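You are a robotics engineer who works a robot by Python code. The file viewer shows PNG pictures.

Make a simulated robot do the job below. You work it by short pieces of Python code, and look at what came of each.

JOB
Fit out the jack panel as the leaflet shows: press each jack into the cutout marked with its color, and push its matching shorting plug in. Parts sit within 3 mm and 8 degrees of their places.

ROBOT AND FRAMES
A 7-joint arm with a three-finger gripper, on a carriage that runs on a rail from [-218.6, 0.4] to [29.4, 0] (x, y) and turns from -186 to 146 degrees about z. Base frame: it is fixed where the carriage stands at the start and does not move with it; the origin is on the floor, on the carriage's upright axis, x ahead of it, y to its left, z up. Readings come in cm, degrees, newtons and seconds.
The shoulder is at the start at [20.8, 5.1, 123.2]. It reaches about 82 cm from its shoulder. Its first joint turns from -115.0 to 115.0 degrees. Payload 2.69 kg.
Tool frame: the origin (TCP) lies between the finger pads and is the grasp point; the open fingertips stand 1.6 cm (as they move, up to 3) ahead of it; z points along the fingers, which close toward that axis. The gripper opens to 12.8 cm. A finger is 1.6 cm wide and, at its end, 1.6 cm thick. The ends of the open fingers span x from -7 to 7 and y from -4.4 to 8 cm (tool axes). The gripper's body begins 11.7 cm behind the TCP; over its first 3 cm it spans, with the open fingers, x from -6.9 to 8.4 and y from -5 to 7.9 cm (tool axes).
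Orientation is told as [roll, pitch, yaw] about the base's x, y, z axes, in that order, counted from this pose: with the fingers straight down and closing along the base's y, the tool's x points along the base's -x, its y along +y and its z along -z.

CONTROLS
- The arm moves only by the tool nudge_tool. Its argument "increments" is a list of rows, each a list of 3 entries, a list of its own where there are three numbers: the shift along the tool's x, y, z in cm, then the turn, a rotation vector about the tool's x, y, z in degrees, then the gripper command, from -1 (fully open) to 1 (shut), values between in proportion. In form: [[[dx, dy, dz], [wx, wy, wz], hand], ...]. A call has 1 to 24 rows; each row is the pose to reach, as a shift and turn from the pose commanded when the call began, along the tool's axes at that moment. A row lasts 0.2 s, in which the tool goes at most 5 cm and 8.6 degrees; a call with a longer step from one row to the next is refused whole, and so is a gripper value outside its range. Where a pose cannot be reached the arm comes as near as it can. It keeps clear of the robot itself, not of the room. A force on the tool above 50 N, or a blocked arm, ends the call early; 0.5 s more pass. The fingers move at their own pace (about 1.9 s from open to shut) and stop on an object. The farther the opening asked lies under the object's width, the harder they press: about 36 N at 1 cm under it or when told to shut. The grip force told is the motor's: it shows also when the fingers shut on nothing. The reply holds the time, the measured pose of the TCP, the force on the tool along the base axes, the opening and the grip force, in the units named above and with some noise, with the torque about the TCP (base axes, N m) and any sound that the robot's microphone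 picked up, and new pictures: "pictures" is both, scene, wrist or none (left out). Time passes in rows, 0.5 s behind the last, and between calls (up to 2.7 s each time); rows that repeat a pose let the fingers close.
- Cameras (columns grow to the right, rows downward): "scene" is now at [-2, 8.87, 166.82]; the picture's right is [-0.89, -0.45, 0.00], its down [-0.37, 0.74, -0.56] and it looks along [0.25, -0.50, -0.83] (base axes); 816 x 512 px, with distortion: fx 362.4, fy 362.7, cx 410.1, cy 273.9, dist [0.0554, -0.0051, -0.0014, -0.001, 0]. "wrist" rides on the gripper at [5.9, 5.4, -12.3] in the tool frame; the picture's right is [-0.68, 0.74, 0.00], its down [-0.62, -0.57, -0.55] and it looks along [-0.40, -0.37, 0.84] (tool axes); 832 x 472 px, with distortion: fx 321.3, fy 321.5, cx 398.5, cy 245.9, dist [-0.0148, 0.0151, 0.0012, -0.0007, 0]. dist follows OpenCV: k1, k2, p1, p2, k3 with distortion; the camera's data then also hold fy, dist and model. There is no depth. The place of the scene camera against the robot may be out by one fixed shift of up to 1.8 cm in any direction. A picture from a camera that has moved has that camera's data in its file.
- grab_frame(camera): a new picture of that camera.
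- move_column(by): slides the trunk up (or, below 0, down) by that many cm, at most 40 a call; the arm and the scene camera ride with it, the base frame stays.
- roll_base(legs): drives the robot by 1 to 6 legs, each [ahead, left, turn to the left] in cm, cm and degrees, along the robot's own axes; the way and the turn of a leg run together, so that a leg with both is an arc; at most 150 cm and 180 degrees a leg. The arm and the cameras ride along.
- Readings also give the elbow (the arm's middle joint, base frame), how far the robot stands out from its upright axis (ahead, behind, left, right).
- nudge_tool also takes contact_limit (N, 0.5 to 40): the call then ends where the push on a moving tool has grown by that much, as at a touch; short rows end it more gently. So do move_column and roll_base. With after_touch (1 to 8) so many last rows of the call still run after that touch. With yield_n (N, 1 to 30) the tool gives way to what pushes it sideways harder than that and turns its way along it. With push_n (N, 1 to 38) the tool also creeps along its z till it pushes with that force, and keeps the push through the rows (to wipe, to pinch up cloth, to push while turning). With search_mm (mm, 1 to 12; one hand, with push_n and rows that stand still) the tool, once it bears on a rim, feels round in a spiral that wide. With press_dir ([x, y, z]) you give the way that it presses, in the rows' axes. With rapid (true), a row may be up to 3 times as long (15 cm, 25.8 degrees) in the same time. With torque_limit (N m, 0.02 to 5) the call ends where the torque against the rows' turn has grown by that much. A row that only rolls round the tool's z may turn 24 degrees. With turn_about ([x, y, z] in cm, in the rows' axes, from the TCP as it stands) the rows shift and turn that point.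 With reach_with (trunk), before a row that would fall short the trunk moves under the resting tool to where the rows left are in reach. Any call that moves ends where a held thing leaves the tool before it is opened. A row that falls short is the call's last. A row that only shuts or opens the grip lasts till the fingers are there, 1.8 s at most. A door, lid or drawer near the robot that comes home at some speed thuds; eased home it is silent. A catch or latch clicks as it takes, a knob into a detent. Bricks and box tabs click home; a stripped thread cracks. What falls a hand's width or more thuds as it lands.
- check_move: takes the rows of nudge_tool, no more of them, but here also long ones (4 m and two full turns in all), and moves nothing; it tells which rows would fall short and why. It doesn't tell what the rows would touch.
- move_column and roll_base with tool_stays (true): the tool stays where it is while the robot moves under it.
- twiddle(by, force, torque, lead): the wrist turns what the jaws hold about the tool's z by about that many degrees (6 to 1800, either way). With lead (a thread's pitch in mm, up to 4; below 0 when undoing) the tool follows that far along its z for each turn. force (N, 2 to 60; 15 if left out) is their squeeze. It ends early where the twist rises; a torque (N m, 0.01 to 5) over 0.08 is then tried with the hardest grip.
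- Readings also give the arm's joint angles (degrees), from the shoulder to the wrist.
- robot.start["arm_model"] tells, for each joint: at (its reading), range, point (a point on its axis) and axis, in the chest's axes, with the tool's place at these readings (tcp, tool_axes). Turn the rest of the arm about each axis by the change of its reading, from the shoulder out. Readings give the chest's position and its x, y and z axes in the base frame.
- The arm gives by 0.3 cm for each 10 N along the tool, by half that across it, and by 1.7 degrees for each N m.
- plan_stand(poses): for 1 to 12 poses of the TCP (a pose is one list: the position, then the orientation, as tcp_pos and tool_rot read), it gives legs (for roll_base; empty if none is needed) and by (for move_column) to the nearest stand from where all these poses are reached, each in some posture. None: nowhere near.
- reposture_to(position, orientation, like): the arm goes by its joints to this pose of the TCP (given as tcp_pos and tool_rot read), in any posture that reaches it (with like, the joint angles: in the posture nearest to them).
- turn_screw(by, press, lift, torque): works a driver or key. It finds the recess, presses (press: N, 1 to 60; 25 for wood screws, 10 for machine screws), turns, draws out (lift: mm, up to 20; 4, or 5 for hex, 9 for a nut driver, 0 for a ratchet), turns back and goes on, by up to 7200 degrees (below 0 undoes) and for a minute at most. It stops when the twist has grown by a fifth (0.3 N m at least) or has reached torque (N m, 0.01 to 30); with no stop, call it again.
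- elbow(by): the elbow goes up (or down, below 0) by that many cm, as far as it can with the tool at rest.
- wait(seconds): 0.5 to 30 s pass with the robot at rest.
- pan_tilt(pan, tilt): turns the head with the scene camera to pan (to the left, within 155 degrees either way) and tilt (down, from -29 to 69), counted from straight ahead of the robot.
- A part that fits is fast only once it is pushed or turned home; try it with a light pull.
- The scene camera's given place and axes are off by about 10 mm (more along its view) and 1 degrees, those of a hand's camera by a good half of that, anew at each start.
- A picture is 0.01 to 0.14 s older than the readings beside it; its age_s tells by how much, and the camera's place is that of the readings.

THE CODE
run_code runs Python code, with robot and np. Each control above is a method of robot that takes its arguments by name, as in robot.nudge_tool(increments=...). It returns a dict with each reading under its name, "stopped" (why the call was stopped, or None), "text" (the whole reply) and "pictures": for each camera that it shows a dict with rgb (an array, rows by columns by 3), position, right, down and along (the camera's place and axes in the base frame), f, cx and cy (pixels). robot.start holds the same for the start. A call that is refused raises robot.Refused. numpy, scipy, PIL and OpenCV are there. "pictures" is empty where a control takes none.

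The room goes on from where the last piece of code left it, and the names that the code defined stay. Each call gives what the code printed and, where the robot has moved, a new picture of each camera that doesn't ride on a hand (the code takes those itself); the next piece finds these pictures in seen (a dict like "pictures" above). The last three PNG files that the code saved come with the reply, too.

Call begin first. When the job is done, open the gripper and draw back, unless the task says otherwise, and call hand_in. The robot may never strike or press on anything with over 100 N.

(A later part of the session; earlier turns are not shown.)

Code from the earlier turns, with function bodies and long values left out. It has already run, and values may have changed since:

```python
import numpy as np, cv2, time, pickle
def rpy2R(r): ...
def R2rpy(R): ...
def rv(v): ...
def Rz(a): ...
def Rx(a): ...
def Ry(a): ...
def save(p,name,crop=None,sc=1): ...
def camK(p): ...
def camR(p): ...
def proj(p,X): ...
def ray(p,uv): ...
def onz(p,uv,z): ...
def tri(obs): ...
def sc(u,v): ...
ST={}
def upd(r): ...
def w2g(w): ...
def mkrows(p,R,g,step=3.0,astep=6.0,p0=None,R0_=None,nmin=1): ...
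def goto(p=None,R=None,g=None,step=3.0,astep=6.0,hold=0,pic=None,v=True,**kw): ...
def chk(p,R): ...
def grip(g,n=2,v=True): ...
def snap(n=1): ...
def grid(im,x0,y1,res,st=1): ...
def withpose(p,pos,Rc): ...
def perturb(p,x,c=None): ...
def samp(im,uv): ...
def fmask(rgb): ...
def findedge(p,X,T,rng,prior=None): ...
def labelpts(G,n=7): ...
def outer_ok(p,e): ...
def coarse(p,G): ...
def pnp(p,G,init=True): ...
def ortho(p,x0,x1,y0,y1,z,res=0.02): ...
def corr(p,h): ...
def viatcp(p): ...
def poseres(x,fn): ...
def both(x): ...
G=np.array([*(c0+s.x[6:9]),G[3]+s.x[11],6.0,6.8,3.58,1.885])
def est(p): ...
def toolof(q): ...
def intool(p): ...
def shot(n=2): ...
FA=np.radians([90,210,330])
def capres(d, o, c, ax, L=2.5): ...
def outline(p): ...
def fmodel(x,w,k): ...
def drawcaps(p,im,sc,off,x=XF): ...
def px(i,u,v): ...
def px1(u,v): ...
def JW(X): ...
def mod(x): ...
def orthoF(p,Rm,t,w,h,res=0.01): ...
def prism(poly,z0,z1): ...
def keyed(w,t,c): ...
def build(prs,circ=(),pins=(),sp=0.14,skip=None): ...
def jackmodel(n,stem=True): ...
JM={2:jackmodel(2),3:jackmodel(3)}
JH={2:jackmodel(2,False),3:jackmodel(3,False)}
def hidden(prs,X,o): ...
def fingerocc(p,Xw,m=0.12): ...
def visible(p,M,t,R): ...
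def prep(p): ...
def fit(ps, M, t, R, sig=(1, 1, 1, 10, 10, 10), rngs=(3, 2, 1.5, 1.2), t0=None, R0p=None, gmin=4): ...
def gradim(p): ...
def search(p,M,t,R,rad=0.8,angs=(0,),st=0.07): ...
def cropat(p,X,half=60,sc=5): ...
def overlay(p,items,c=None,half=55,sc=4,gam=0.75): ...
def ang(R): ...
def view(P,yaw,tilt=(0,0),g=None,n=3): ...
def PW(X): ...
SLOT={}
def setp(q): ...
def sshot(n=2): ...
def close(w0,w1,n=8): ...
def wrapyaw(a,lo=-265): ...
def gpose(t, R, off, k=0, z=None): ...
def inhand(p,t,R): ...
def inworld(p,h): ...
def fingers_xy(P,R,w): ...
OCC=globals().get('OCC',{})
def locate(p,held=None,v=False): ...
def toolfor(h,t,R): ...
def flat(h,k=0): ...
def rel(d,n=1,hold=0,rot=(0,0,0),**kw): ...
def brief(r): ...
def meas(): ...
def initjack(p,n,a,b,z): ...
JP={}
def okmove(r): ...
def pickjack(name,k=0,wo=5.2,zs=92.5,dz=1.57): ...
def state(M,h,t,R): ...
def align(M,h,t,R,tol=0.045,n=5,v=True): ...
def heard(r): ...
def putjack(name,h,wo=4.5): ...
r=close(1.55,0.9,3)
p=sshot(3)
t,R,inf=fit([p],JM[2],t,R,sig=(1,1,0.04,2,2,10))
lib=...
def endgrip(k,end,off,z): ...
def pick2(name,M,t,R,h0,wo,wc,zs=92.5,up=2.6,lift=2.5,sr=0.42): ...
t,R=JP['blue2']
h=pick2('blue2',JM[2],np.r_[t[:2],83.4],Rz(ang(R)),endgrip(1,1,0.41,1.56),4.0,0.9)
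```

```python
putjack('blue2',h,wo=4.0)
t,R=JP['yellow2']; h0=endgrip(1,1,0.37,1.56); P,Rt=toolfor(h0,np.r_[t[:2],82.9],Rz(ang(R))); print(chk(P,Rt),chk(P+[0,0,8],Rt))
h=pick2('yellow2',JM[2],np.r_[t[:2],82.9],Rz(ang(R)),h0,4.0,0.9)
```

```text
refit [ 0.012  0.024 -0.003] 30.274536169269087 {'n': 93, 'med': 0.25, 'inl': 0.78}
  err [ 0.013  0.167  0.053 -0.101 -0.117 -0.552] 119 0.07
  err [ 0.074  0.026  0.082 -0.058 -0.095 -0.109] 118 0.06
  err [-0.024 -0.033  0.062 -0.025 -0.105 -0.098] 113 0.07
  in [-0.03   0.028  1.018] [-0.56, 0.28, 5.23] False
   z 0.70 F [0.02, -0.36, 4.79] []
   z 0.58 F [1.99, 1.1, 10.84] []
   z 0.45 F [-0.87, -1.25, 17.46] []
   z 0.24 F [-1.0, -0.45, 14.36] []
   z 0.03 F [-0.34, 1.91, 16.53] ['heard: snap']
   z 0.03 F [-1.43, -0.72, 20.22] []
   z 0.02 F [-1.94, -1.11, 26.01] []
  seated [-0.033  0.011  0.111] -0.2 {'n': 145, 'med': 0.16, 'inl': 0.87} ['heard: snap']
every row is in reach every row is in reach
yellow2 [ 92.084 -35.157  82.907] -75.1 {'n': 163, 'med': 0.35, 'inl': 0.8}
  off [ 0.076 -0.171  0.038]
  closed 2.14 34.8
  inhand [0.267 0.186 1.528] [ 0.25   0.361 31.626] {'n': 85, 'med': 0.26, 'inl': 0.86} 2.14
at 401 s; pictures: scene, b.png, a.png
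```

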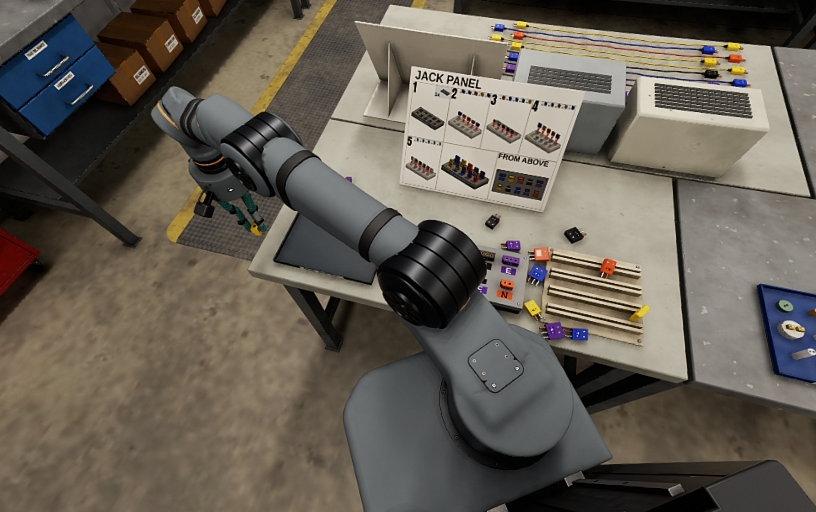

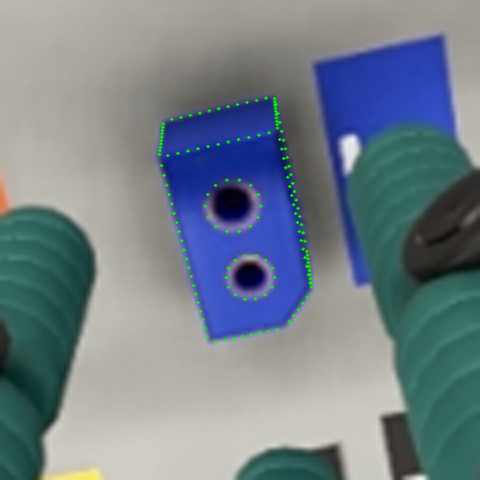

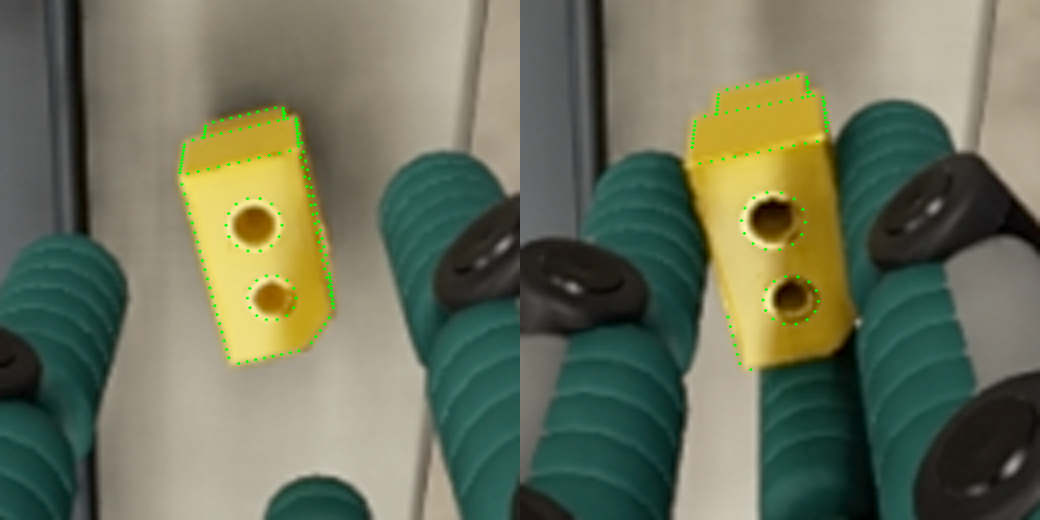

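```python
putjack('yellow2',h,wo=4.0)
p=view([61,-39,90],-110,g=w2g(6)); p=setp(locate(p,v=True))
t,R=JP['black2']; t,R,_=search(p,JM[2],t,R,rad=0.42,angs=(-3,0,3)); t,R,inf=fit([p],JM[2],t,R,sig=(1,1,0.02,0.1,0.1,10)); print(t,ang(R),inf); JP['black2']=(np.r_[t[:2],82.9],Rz(ang(R)))
save(overlay(p,[(JM[2],t,R)],half=80,sc=5),'c.png')
save(grid(ortho(p,56,66,-45,-34,84.0,0.0125),56,-34,0.0125),'a.png')
P,Rt=toolfor(endgrip(2,-1,0.37,1.56),*JP['black2']); print(R2rpy(Rt),fingers_xy(P,Rt,3.2))
```

```text
refit [-0.003  0.01   0.   ] 31.16140251198059 {'n': 87, 'med': 0.24, 'inl': 0.89}
  err [-0.265 -0.147  0.193 -0.041 -0.014  0.022] 83 0.14
  err [-0.032 -0.11  -0.043 -0.066  0.079  0.018] 83 0.13
  err [-0.056 -0.001 -0.032 -0.074  0.035  0.052] 84 0.11
  err [ 0.047  0.021 -0.037 -0.026  0.096  0.035] 83 0.15
  err [ 0.045  0.028  0.062 -0.068  0.048  0.061] 85 0.11
  in [0.026 0.003 0.99 ] [1.66, 0.55, 2.93] False
   z 0.73 F [1.9, 0.15, 5.54] []
   z 0.56 F [0.32, 1.36, 8.11] []
   z 0.45 F [0.91, 2.17, 12.55] []
   z 0.36 F [0.1, 0.15, 17.74] []
   z 0.08 F [0.18, -0.53, 14.62] ['heard: snap']
   z -0.04 F [-0.03, -0.37, 14.97] []
   z -0.06 F [-0.35, -0.88, 21.99] []
   z -0.07 F [0.89, -0.08, 24.43] []
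  seated [-0.085  0.004  0.178] 0.5 {'n': 138, 'med': 0.28, 'inl': 0.88} ['heard: snap']
{'n': 157, 'med': 0.11, 'd': [0.09, -0.07, -0.03, -0.03, 0.04, -0.01]}
[ 61.319 -39.835  82.904] -79.58694082080278 {'n': 171, 'med': 0.24, 'inl': 0.85}
[   0.       0.    -109.587] [[ 63.514 -40.276  84.46 ]
 [ 59.425 -41.027  84.46 ]
 [ 60.819 -37.111  84.46 ]]
at 428 s; pictures: scene, b.png, c.png, a.png
```

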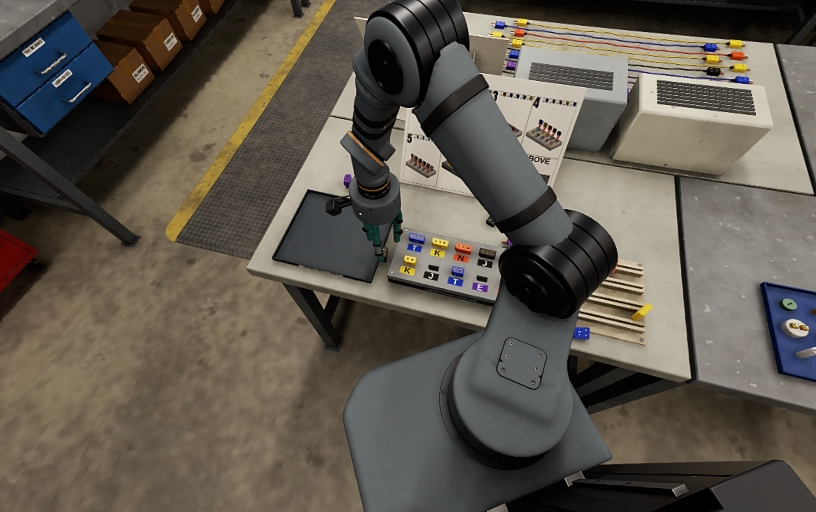

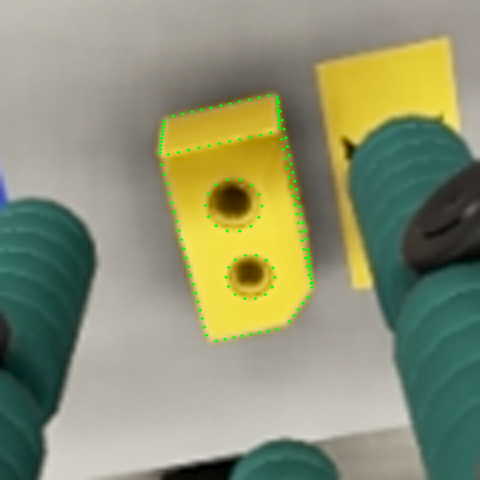

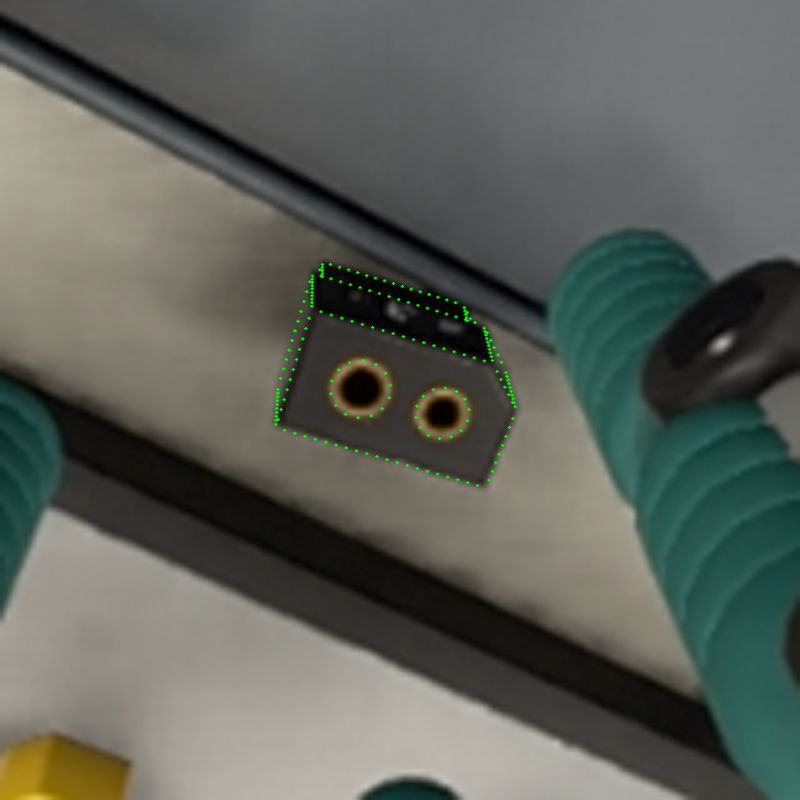

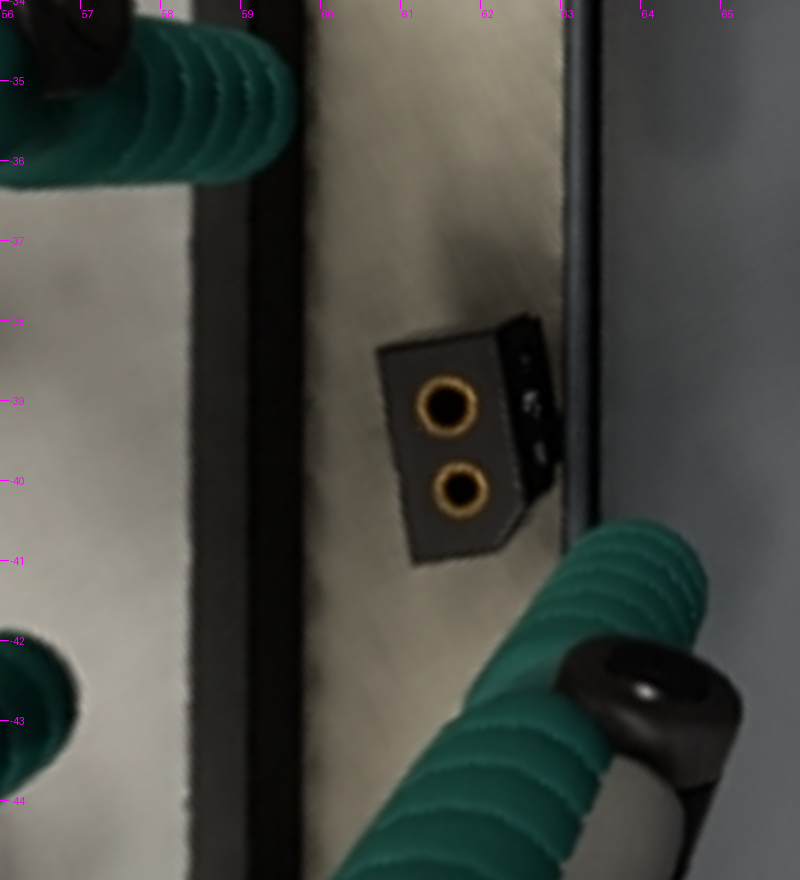

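```python
t,R=JP['black2']; h0=(np.array([0,-1.1,1.56]),rpy2R([0,0,0])); P,Rt=toolfor(h0,t,R); print(fingers_xy(P,Rt,4.8))
h=pick2('black2',JM[2],t.copy(),R,h0,4.8,2.5,zs=90,up=3.4)
```

```text
[[ 65.549 -39.058  84.46 ]
 [ 61.328 -42.651  84.46 ]
 [ 60.327 -37.2    84.46 ]]
black2 [ 61.316 -39.851  82.901] -79.7 {'n': 176, 'med': 0.22, 'inl': 0.88}
  off [0.134 0.039 0.135]
  closed 3.42 35.5
  inhand [-0.119 -1.217  1.688] [-0.25  -0.233 -0.644] {'n': 119, 'med': 0.18, 'inl': 0.89} 3.42
at 449 s; pictures: scene, a.png
```

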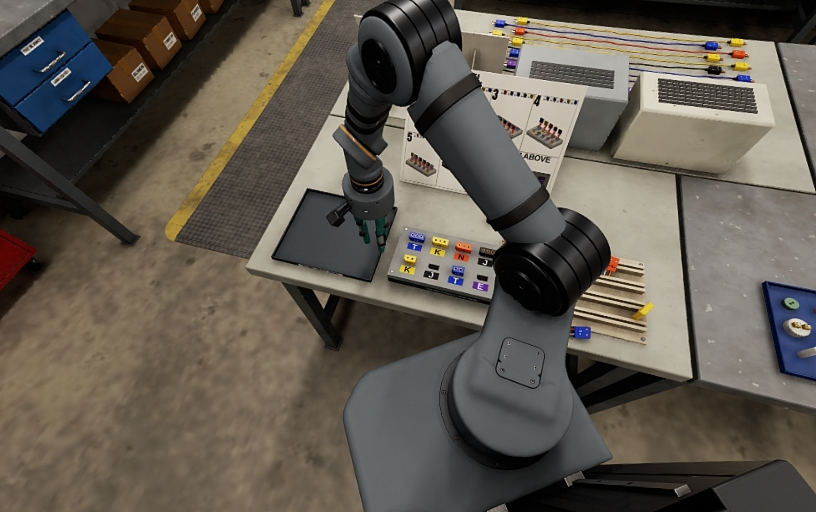

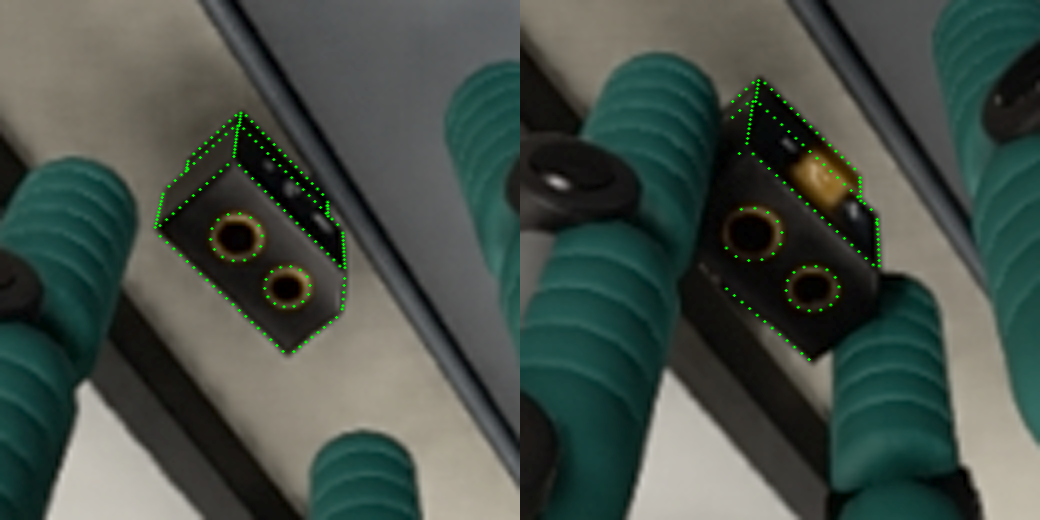

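```python
def setdown(h,t,R,wo,zs=None,gap=0.5,fl=2.5):
    P,Rt=toolfor(h,t,R)
    if zs: okmove(goto(np.r_[P[:2],zs],Rt,v=False))
    okmove(goto(P+[0,0,gap+1],Rt,step=1.2,hold=1,v=False)); sshot(1); okmove(goto(P+[0,0,gap],Rt,step=0.5,hold=1,v=False))
    r=rel([0,0,-gap-0.4],int((gap+0.4)/0.08),1,contact_limit=fl); p=sshot(1); tw,Rw=inworld(p,h); print('  down',bool(r['stopped']),tw-t)
    w=r['grip_width']; rows=[[[0,0,0],[0,0,0],w2g(x)] for x in np.linspace(w-0.4,wo,6)]; ST['g']=w2g(wo); upd(robot.nudge_tool(increments=rows))
    return tw,Rw
t,R=setdown(h,np.array([70,-42,83.4]),Rz(-80),4.8,zs=89)
rel([0,0,3.5],4,0)
h=pick2('black2',JM[2],np.r_[t[:2],83.4],Rz(ang(R)),endgrip(1,1,0.37,1.56),4.0,0.9,zs=90)
okmove(goto(np.r_[ST['p'][:2],92.5],v=False))
putjack('black2',h,wo=4.0)
```

```text
down True [-0.146  0.039 -0.146]
black2 [ 69.951 -41.89   83.405] -81.7 {'n': 161, 'med': 0.21, 'inl': 0.9}
  off [-0.049 -0.024  0.034]
  closed 2.17 35.0
  inhand [0.295 0.205 1.528] [ 0.276 -0.214 30.958] {'n': 90, 'med': 0.15, 'inl': 0.94} 2.17
  refit [ 0.026  0.029 -0.005] 31.097606426369893 {'n': 87, 'med': 0.3, 'inl': 0.74}
  err [-0.158 -0.327  0.181 -0.13  -0.238  0.047] 87 0.06
  err [-0.085  0.032  0.184 -0.138 -0.297  0.063] 84 0.06
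  err [-0.085  0.046 -0.034 -0.082 -0.201  0.076] 84 0.06
  err [ 0.038 -0.033 -0.012 -0.084 -0.274  0.069] 84 0.08
  in [0.007 0.001 1.212] None True
Traceback (most recent call last):
  File "code44", line 13, in <module>
    putjack('black2',h,wo=4.0)
    ~~~~~~~^^^^^^^^^^^^^^^^^^^
RuntimeError: on the rim
at 483 s; pictures: scene, a.png, b.png
```

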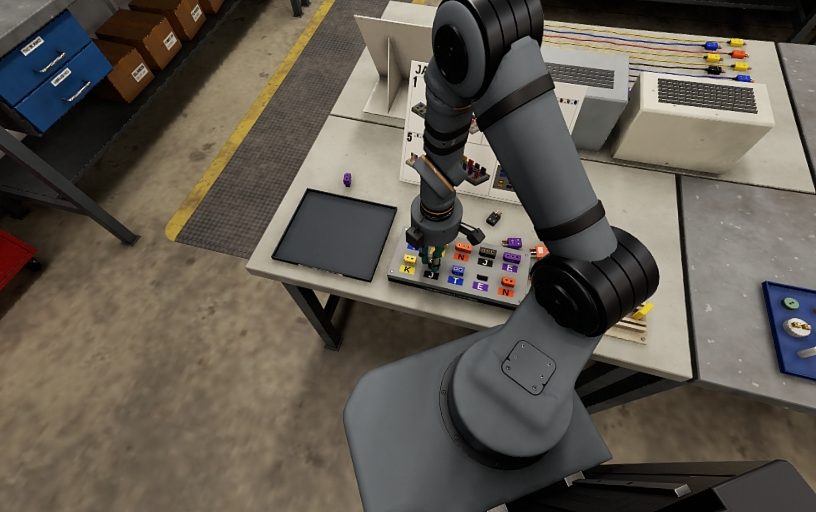

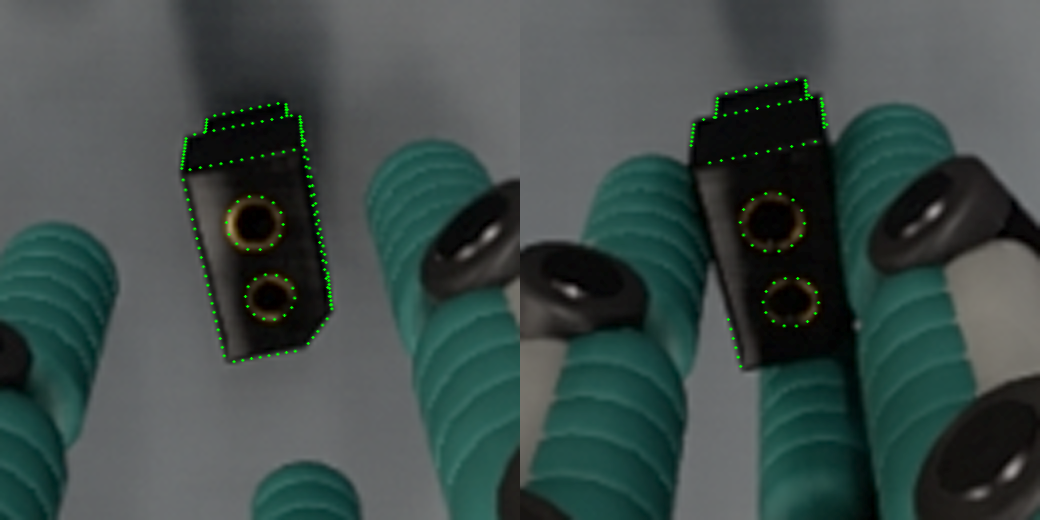

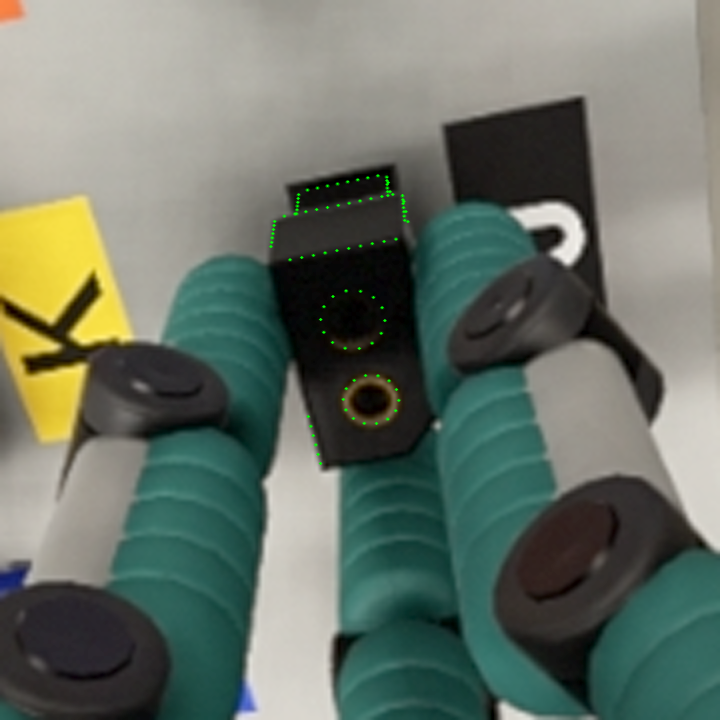

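```python
name='black2'; M=JM[2]; RG=Rz(G[3]); seat=SLOT[name]+[0,0,1.57]
print(brief(ST['r']))
h=(h[0]+[0.013,0.015,0],h[1])
r=rel([-0.08,0,0.05],1,2); p,e=state(M,h,seat,RG); print(e,r['mean force'])
for i in range(3):
    r=rel([0,0,-0.15],2,3,contact_limit=9); p,e=state(M,h,seat,RG); print(e,brief(r))
    if r['stopped']: break
```

```text
t=483.0 p=[48.3, -38.01, 88.35] rot=[-0.3, -0.2, 30.8] F=[-1.0, -0.8, 1.0] T=[-0.02, 0.02, -0.04] w=2.17 gf=34.6 | stopped in row 8: the force on the tool changed by as much as was asked
[ 0.016  0.005  1.314 -0.14  -0.299  0.19 ] [-0.04, 0.07, 0.29]
[ 0.003  0.018  1.183 -0.151 -0.3    0.211] t=484.8 p=[48.23, -37.98, 88.29] rot=[-0.3, -0.2, 30.8] F=[0.28, 0.17, 1.71] T=[0.0, -0.01, 0.01] w=2.17 gf=34.8
[-0.007  0.02   1.04  -0.186 -0.256  0.217] t=486.0 p=[48.26, -37.95, 88.11] rot=[-0.3, -0.1, 30.8] F=[-0.21, -0.41, 2.6] T=[-0.01, 0.03, 0.01] w=2.17 gf=34.8
[-0.01   0.021  0.912 -0.165 -0.252  0.219] t=487.2 p=[48.34, -38.03, 88.09] rot=[-0.3, -0.1, 30.8] F=[-0.19, -0.39, 6.17] T=[-0.04, 0.02, 0.07] w=2.17 gf=34.6
at 487 s; pictures: scene
```

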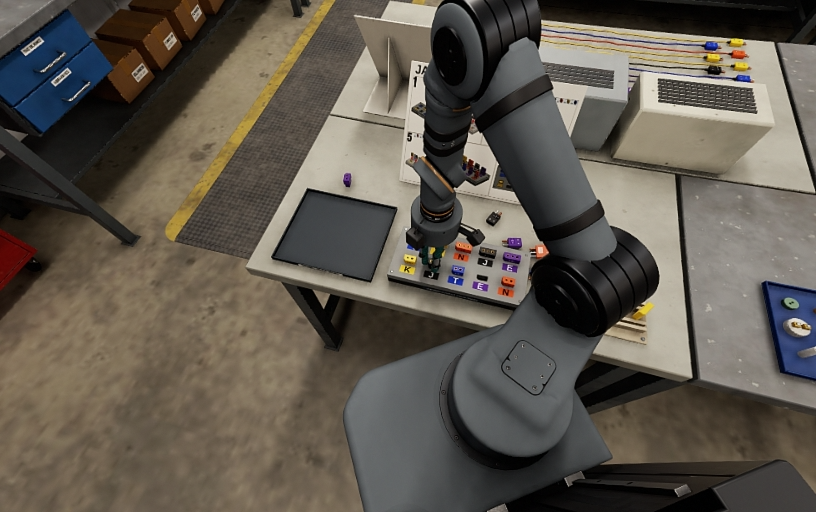

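```python
def presshome(name,h,wo):
    n=int(name[-1]); M=JM[n]; RG=Rz(G[3]); seat=SLOT[name]+[0,0,1.57]; snd=[]; last=9
    for i in range(14):
        r=rel([0,0,-0.3 if i<3 else -0.2],2,2,contact_limit=30); snd+=heard(r); p,e=state(M,h,seat,RG); F=r.get('mean force',r['ft_force'])
        print('   z %.2f F %s %s'%(e[2],F,heard(r)))
        if r['stopped'] or F[2]>30 or (F[2]>22 and e[2]<0.12 and last-e[2]<0.02): break
        last=e[2]
    rel([0,0,F[2]*0.031],3,1)
    grip(w2g(wo),2,v=False); rel([0,0,3],3,1); p=setp(locate(shot(2)))
    t,R,inf=fit([p],JH[n],seat,RG,sig=(1,1,1,1,1,10)); print('  seated',t-seat,round(ang(R),1),inf,snd); save(overlay(p,[(JH[n],t,R)],half=60,sc=4),'b.png')
    OCC['j_'+name]=(JH[n],seat,RG)
    okmove(goto(np.r_[ST['p'][:2],92.5],v=False))
presshome('black2',h,4.0)
def sphz(w): return 2.13+0.052*(w-3)-0.019*(w-3)**2
def pinchpose(c,pax,zdir,width,k=1,side=1):
    # c: midpoint of the two pinching tip-sphere centres; pax: pinch axis; free finger k lies along side*cross(zdir,pax)
    z=np.array(zdir,float); z/=np.linalg.norm(z); u=side*np.cross(z,pax); u/=np.linalg.norm(u)
    r=(width+1.55)/np.sqrt(3); w=2*r-1.6; v=np.cross(z,u); a=FA[k]
    Rt=np.c_[u*np.cos(a)-v*np.sin(a),u*np.sin(a)+v*np.cos(a),z]
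    return np.array(c)+u*r/2-z*sphz(w),Rt,w
t,R=JP['purple2']; R=Rz(ang(R))
okmove(goto([66,-50,93],rpy2R([0,0,-50]),v=False))
for tl in (12,16,20,25):
    zd=-np.cos(np.radians(tl))*R[:,2]+np.sin(np.radians(tl))*R[:,0]
    P,Rt,w=pinchpose(t+[0,0,-0.7],R[:,1],zd,1.64,1,1); print(tl,P,R2rpy(Rt),fingers_xy(P,Rt,w)[1],chk(P,Rt),chk(P+[0,0,4],Rt))
```

```text
z 0.66 F [0.68, 0.74, 5.13] []
   z 0.54 F [0.25, -0.37, 11.2] []
   z 0.44 F [-0.06, 0.81, 16.44] []
   z 0.38 F [-0.44, -0.45, 19.07] []
   z 0.01 F [0.16, -1.54, 15.81] ['heard: snap']
   z 0.01 F [-0.29, -0.82, 20.78] []
   z -0.01 F [-0.05, -1.64, 27.14] []
  seated [-0.021  0.009  0.039] -0.3 {'n': 147, 'med': 0.16, 'inl': 0.93} ['heard: snap']
12 [ 79.    -61.641  84.413] [ -6.067 -10.373 -50.15 ] [ 79.291 -63.419  84.796] would fall short: row 1 (row 1: the arm can't take that pose from this posture; short by 1.6 cm and 1.0 degrees; the last pose is in reach with the trunk moved by -10.0 cm; with reach_with the robot looks for a place from which the rows are in reach) would fall short: row 1 (row 1: the arm can't take that pose from this posture; short by 0.7 cm and 0.0 degrees; the last pose is in reach with the trunk moved by -5.0 cm; with reach_with the robot looks for a place from which the rows are in reach)
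16 [ 78.975 -61.488  84.441] [ -8.159 -13.81  -49.711] [ 79.261 -63.235  84.948] every row is in reach every row is in reach
20 [ 78.95  -61.333  84.457] [-10.314 -17.229 -49.134] [ 79.229 -63.041  85.087] every row is in reach every row is in reach
25 [ 78.918 -61.138  84.462] [-13.124 -21.469 -48.203] [ 79.187 -62.785  85.241] every row is in reach every row is in reach
at 501 s; pictures: scene, b.png
```

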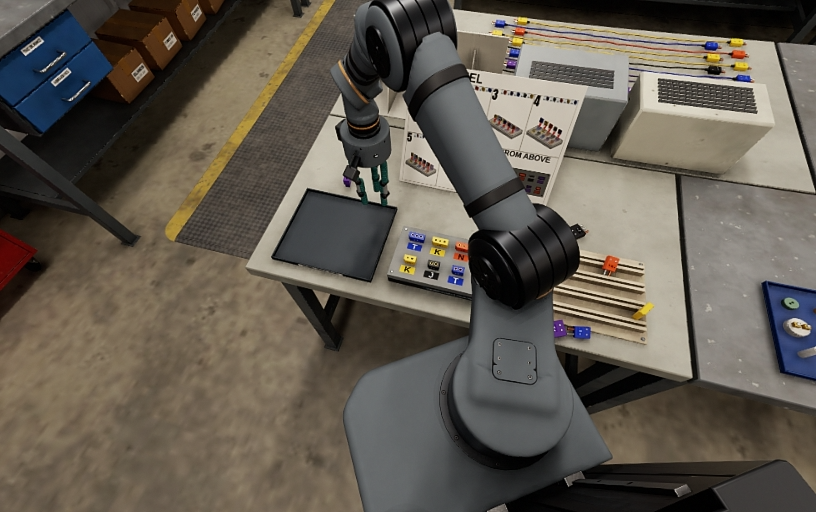

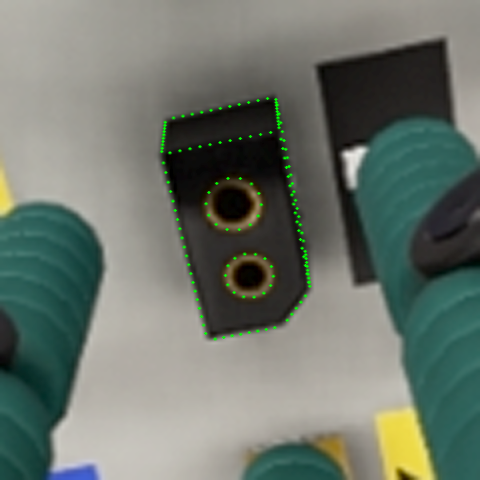

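```python
exec(open('lib9.py').read().replace('return flat(h)','return flat(h) if abs(h0[1][2,2])>0.999 else h'))
tl=20; t=np.r_[t[:2],82.9]; zd=-np.cos(np.radians(tl))*R[:,2]+np.sin(np.radians(tl))*R[:,0]
P,Rt,w=pinchpose(t+[0,0,-0.75],R[:,1],zd,1.64,1,1); h0=(Rt.T@(t-P),Rt.T@R)
h=pick2('purple2',JM[2],t.copy(),R,h0,4.2,0.9,zs=91,up=3.0,sr=0.56)
```

```text
purple2 [ 79.015 -61.152  82.905] -79.9 {'n': 158, 'med': 0.22, 'inl': 0.81}
  off [-0.006  0.095 -0.063]
  closed 2.17 35.0
  inhand [0.62  0.381 1.401] [ 0.025 20.536 29.682] {'n': 104, 'med': 0.24, 'inl': 0.85} 2.17
at 511 s; pictures: scene, a.png
```

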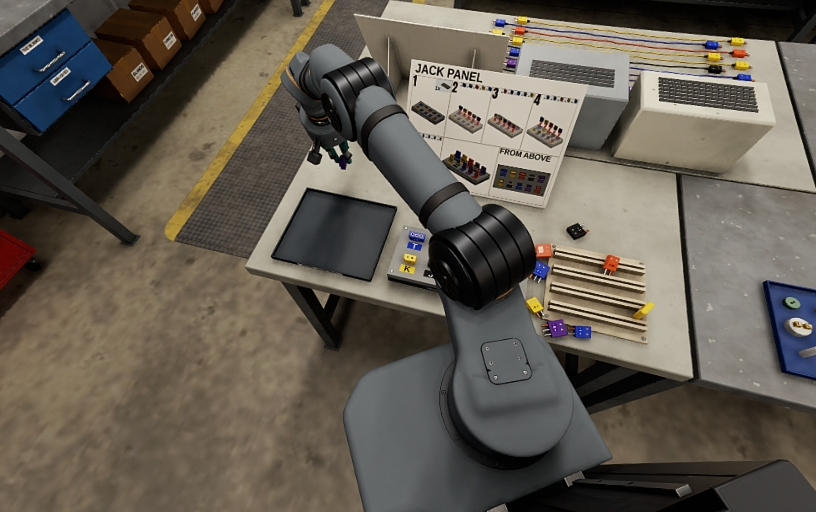

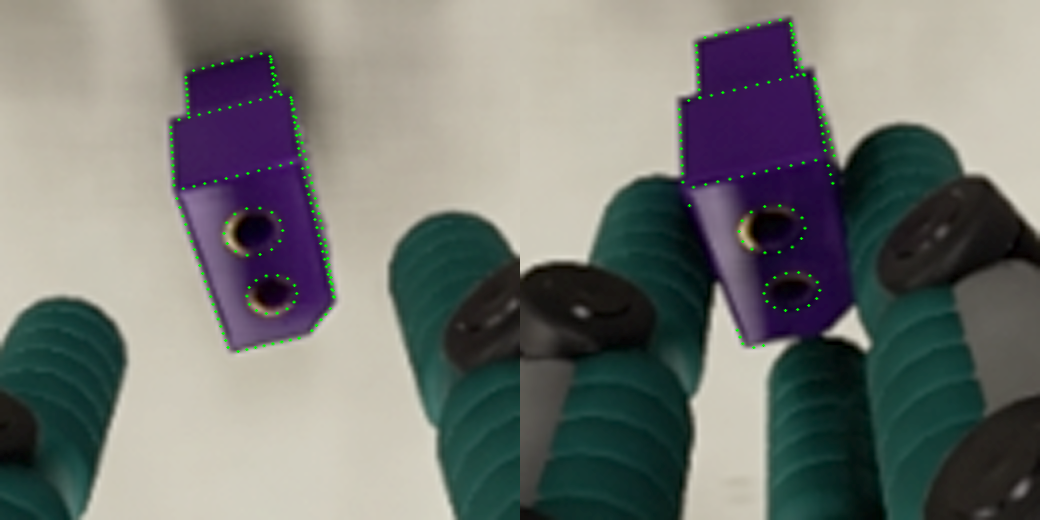

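```python
t,R=setdown(h,np.array([71,-45,83.4]),Rz(-80),4.2,zs=90)
rel([0,0,4],4,0)
h=pick2('purple2',JM[2],np.r_[t[:2],83.4],Rz(ang(R)),endgrip(1,1,0.37,1.56),4.0,0.9,zs=90)
okmove(goto(np.r_[ST['p'][:2],92.5],v=False))
putjack('purple2',h,wo=4.0)
```

```text
down True [ 0.108  0.041 -0.075]
purple2 [ 71.145 -44.898  83.404] -79.6 {'n': 158, 'med': 0.26, 'inl': 0.73}
  off [-0.077  0.064  0.146]
  closed 2.16 35.0
  inhand [0.302 0.206 1.482] [ 0.182  0.261 31.816] {'n': 82, 'med': 0.24, 'inl': 0.93} 2.16
  refit [ 0.02   0.021 -0.   ] 31.778406811050385 {'n': 96, 'med': 0.25, 'inl': 0.75}
  err [-0.011  0.237  0.111 -0.008 -0.412 -0.125] 167 0.09
  err [-0.026 -0.014  0.11  -0.161  0.075 -0.077] 167 0.09
  in [-0.048  0.013  1.006] [0.17, 1.54, 5.58] False
   z 0.73 F [1.98, 1.11, 4.99] []
   z 0.64 F [3.12, 2.8, 10.74] []
   z 0.51 F [1.59, 2.46, 17.32] []
   z 0.26 F [1.79, 2.38, 15.13] []
   z 0.08 F [2.08, 2.5, 17.09] ['heard: snap']
   z 0.08 F [2.25, 2.37, 23.99] []
  seated [-0.092  0.01   0.152] -0.4 {'n': 143, 'med': 0.14, 'inl': 0.94} ['heard: snap']
at 549 s; pictures: scene, a.png, b.png
```

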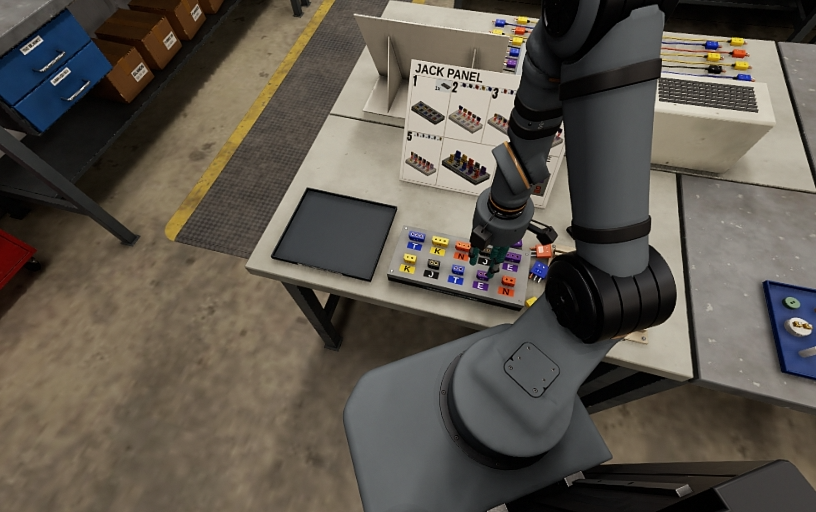

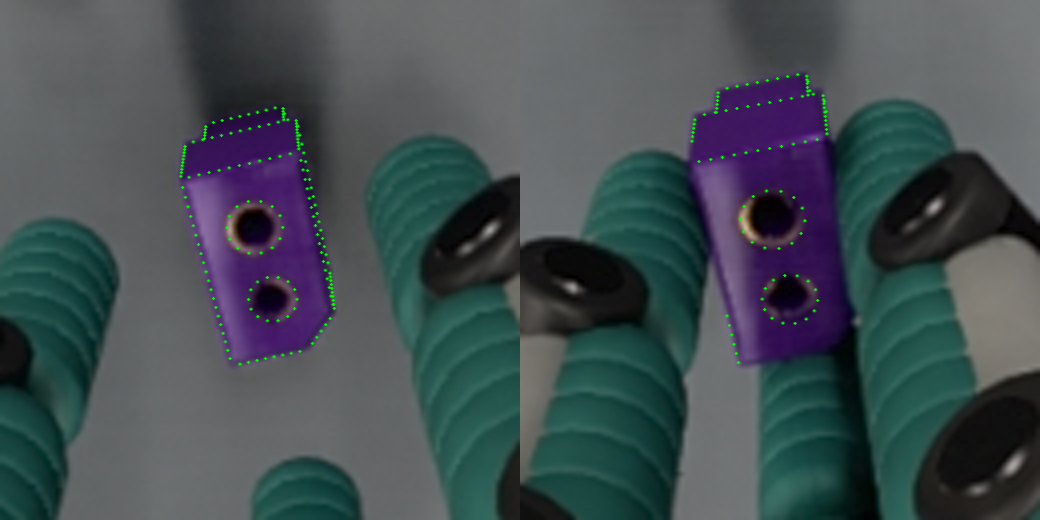

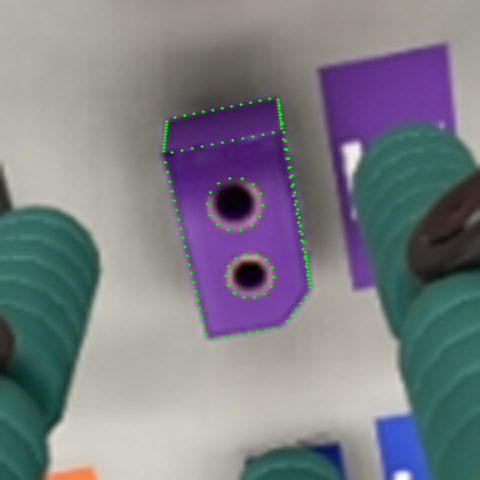

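```python
okmove(goto([25,-42,98],rpy2R([0,0,-47]),g=1,v=False))
S1=view([13,-34,104],-47,g=1); save(S1,'a.png',sc=2)
S2=view([19,-50,97],-47,tilt=(18,0),g=-1); save(S2,'b.png',sc=2)
print(ST['r']['joint angles'])
```

```text
[72.7, -32.6, 47.3, 90.2, -21.1, 71.0, -67.0]
at 556 s; pictures: scene, a.png, b.png
```

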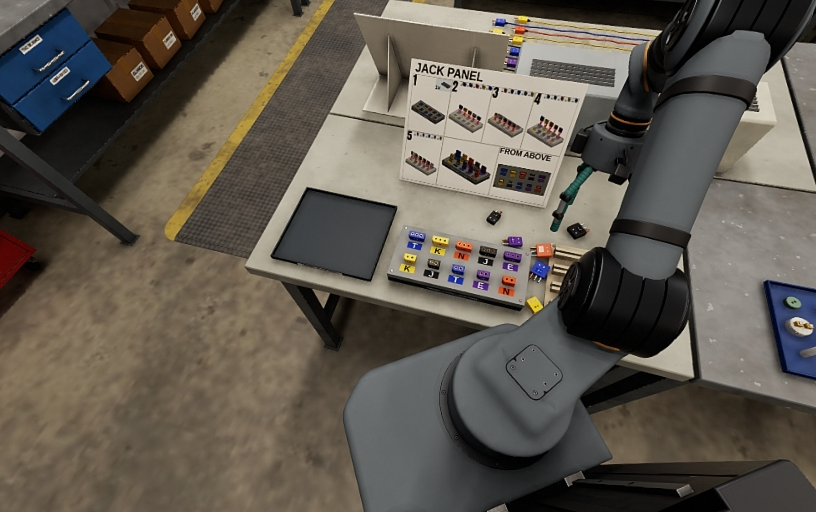

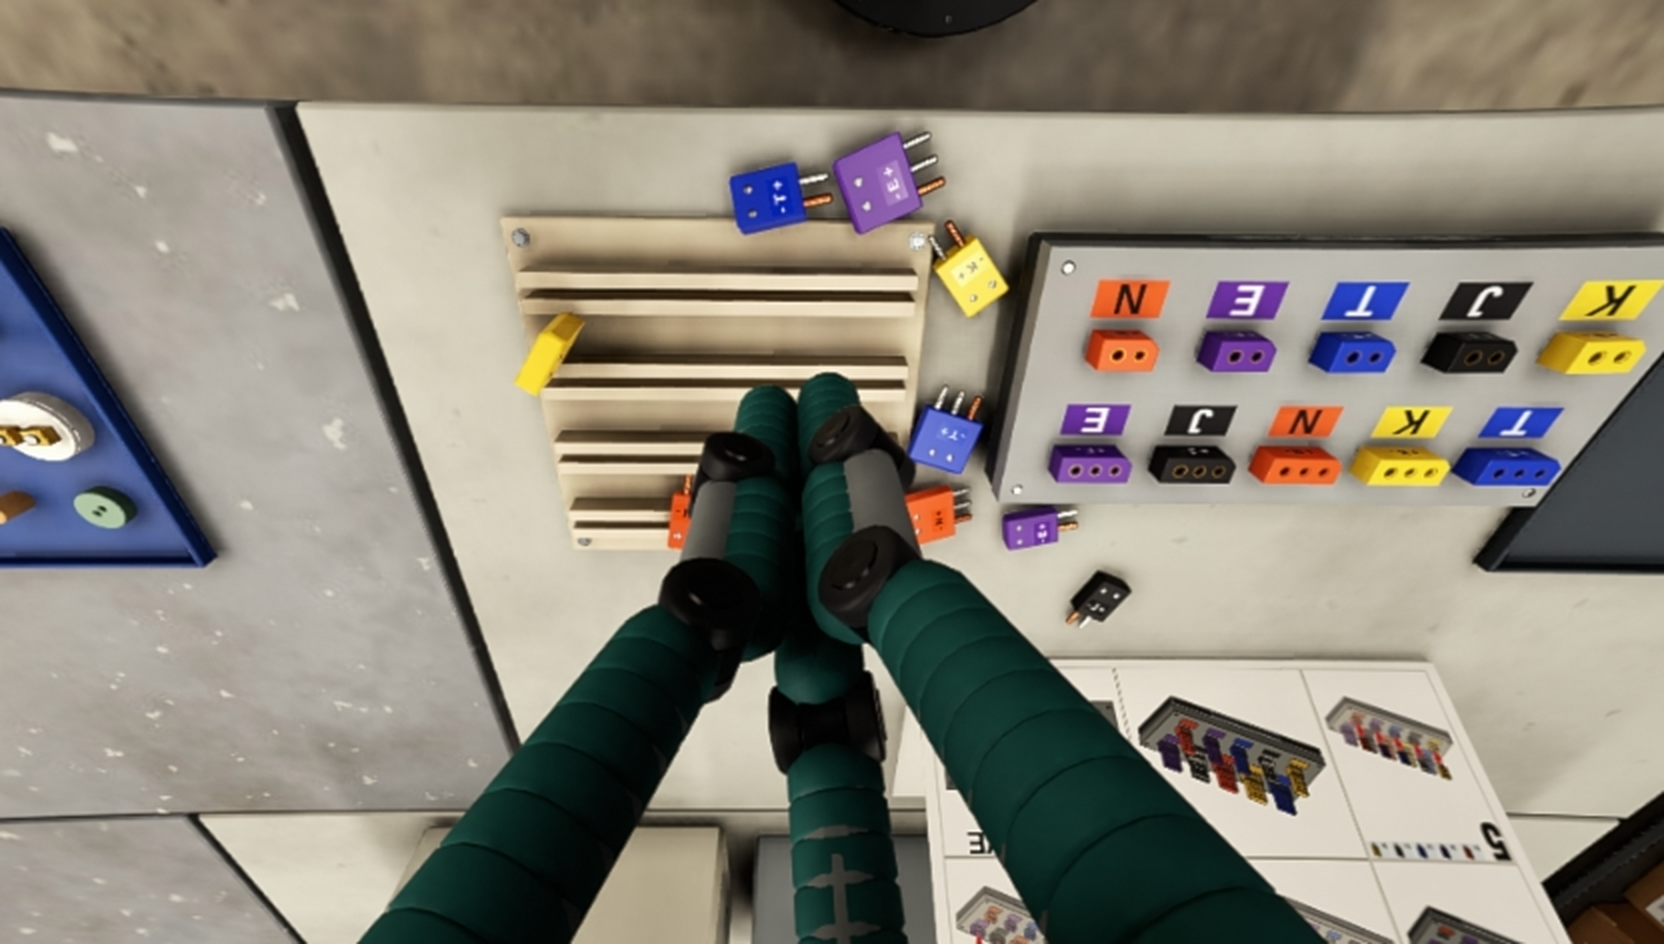

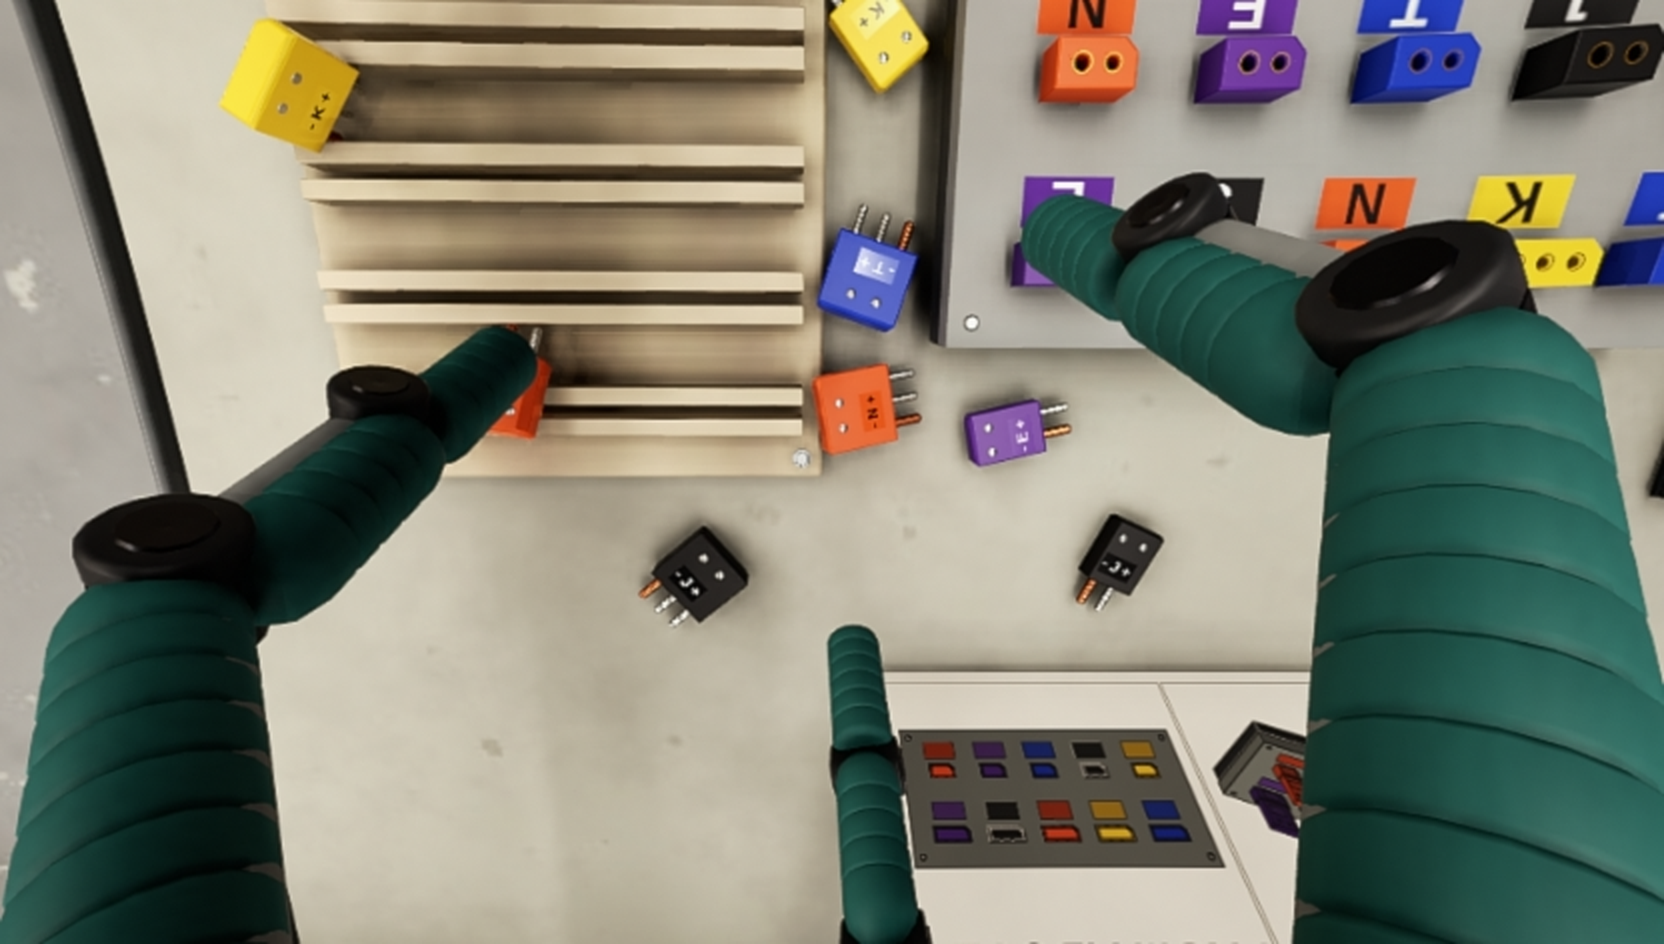

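```python
VO=[view([22.5,-51.5,90],y,g=w2g(8)) for y in (-47,30,-137)]
CO=[cropat(p,[22.5,-51.5,81],48,6) for p in VO]; print([c[1] for c in CO])
save(np.hstack([c[0] for c in CO]),'a.png')
okmove(goto([15,-45,97],rpy2R([0,0,-100]),v=False))
VY=[view([1,-39,94],-137,g=w2g(9)),view([6,-39,93],-137,tilt=(0,25)),view([-1,-38,93.5],-47)]
CY=[cropat(p,[0,-38.5,84],48,6) for p in VY]; print([c[1] for c in CY])
save(np.hstack([c[0] for c in CY]),'b.png'); save(VY[1],'c.png',sc=2)
```

```text
[array([355, 124]), array([353, 120]), array([348, 121])]
t=577.5 p=[0.98, -38.49, 93.42] rot=[-8.2, -2.3, -73.5] F=[0.4, 0.8, -0.1] T=[-0.01, -0.02, 0.02] w=8.95 gf=0.1 | out of reach, approached as far as the arm can: row 12 (row 12: the arm can't take that pose from this posture; short by 0.4 cm and 5.0 degrees)
[array([348, 129]), array([344, 133]), array([350, 108])]
at 577 s; pictures: scene, a.png, b.png, c.png
```

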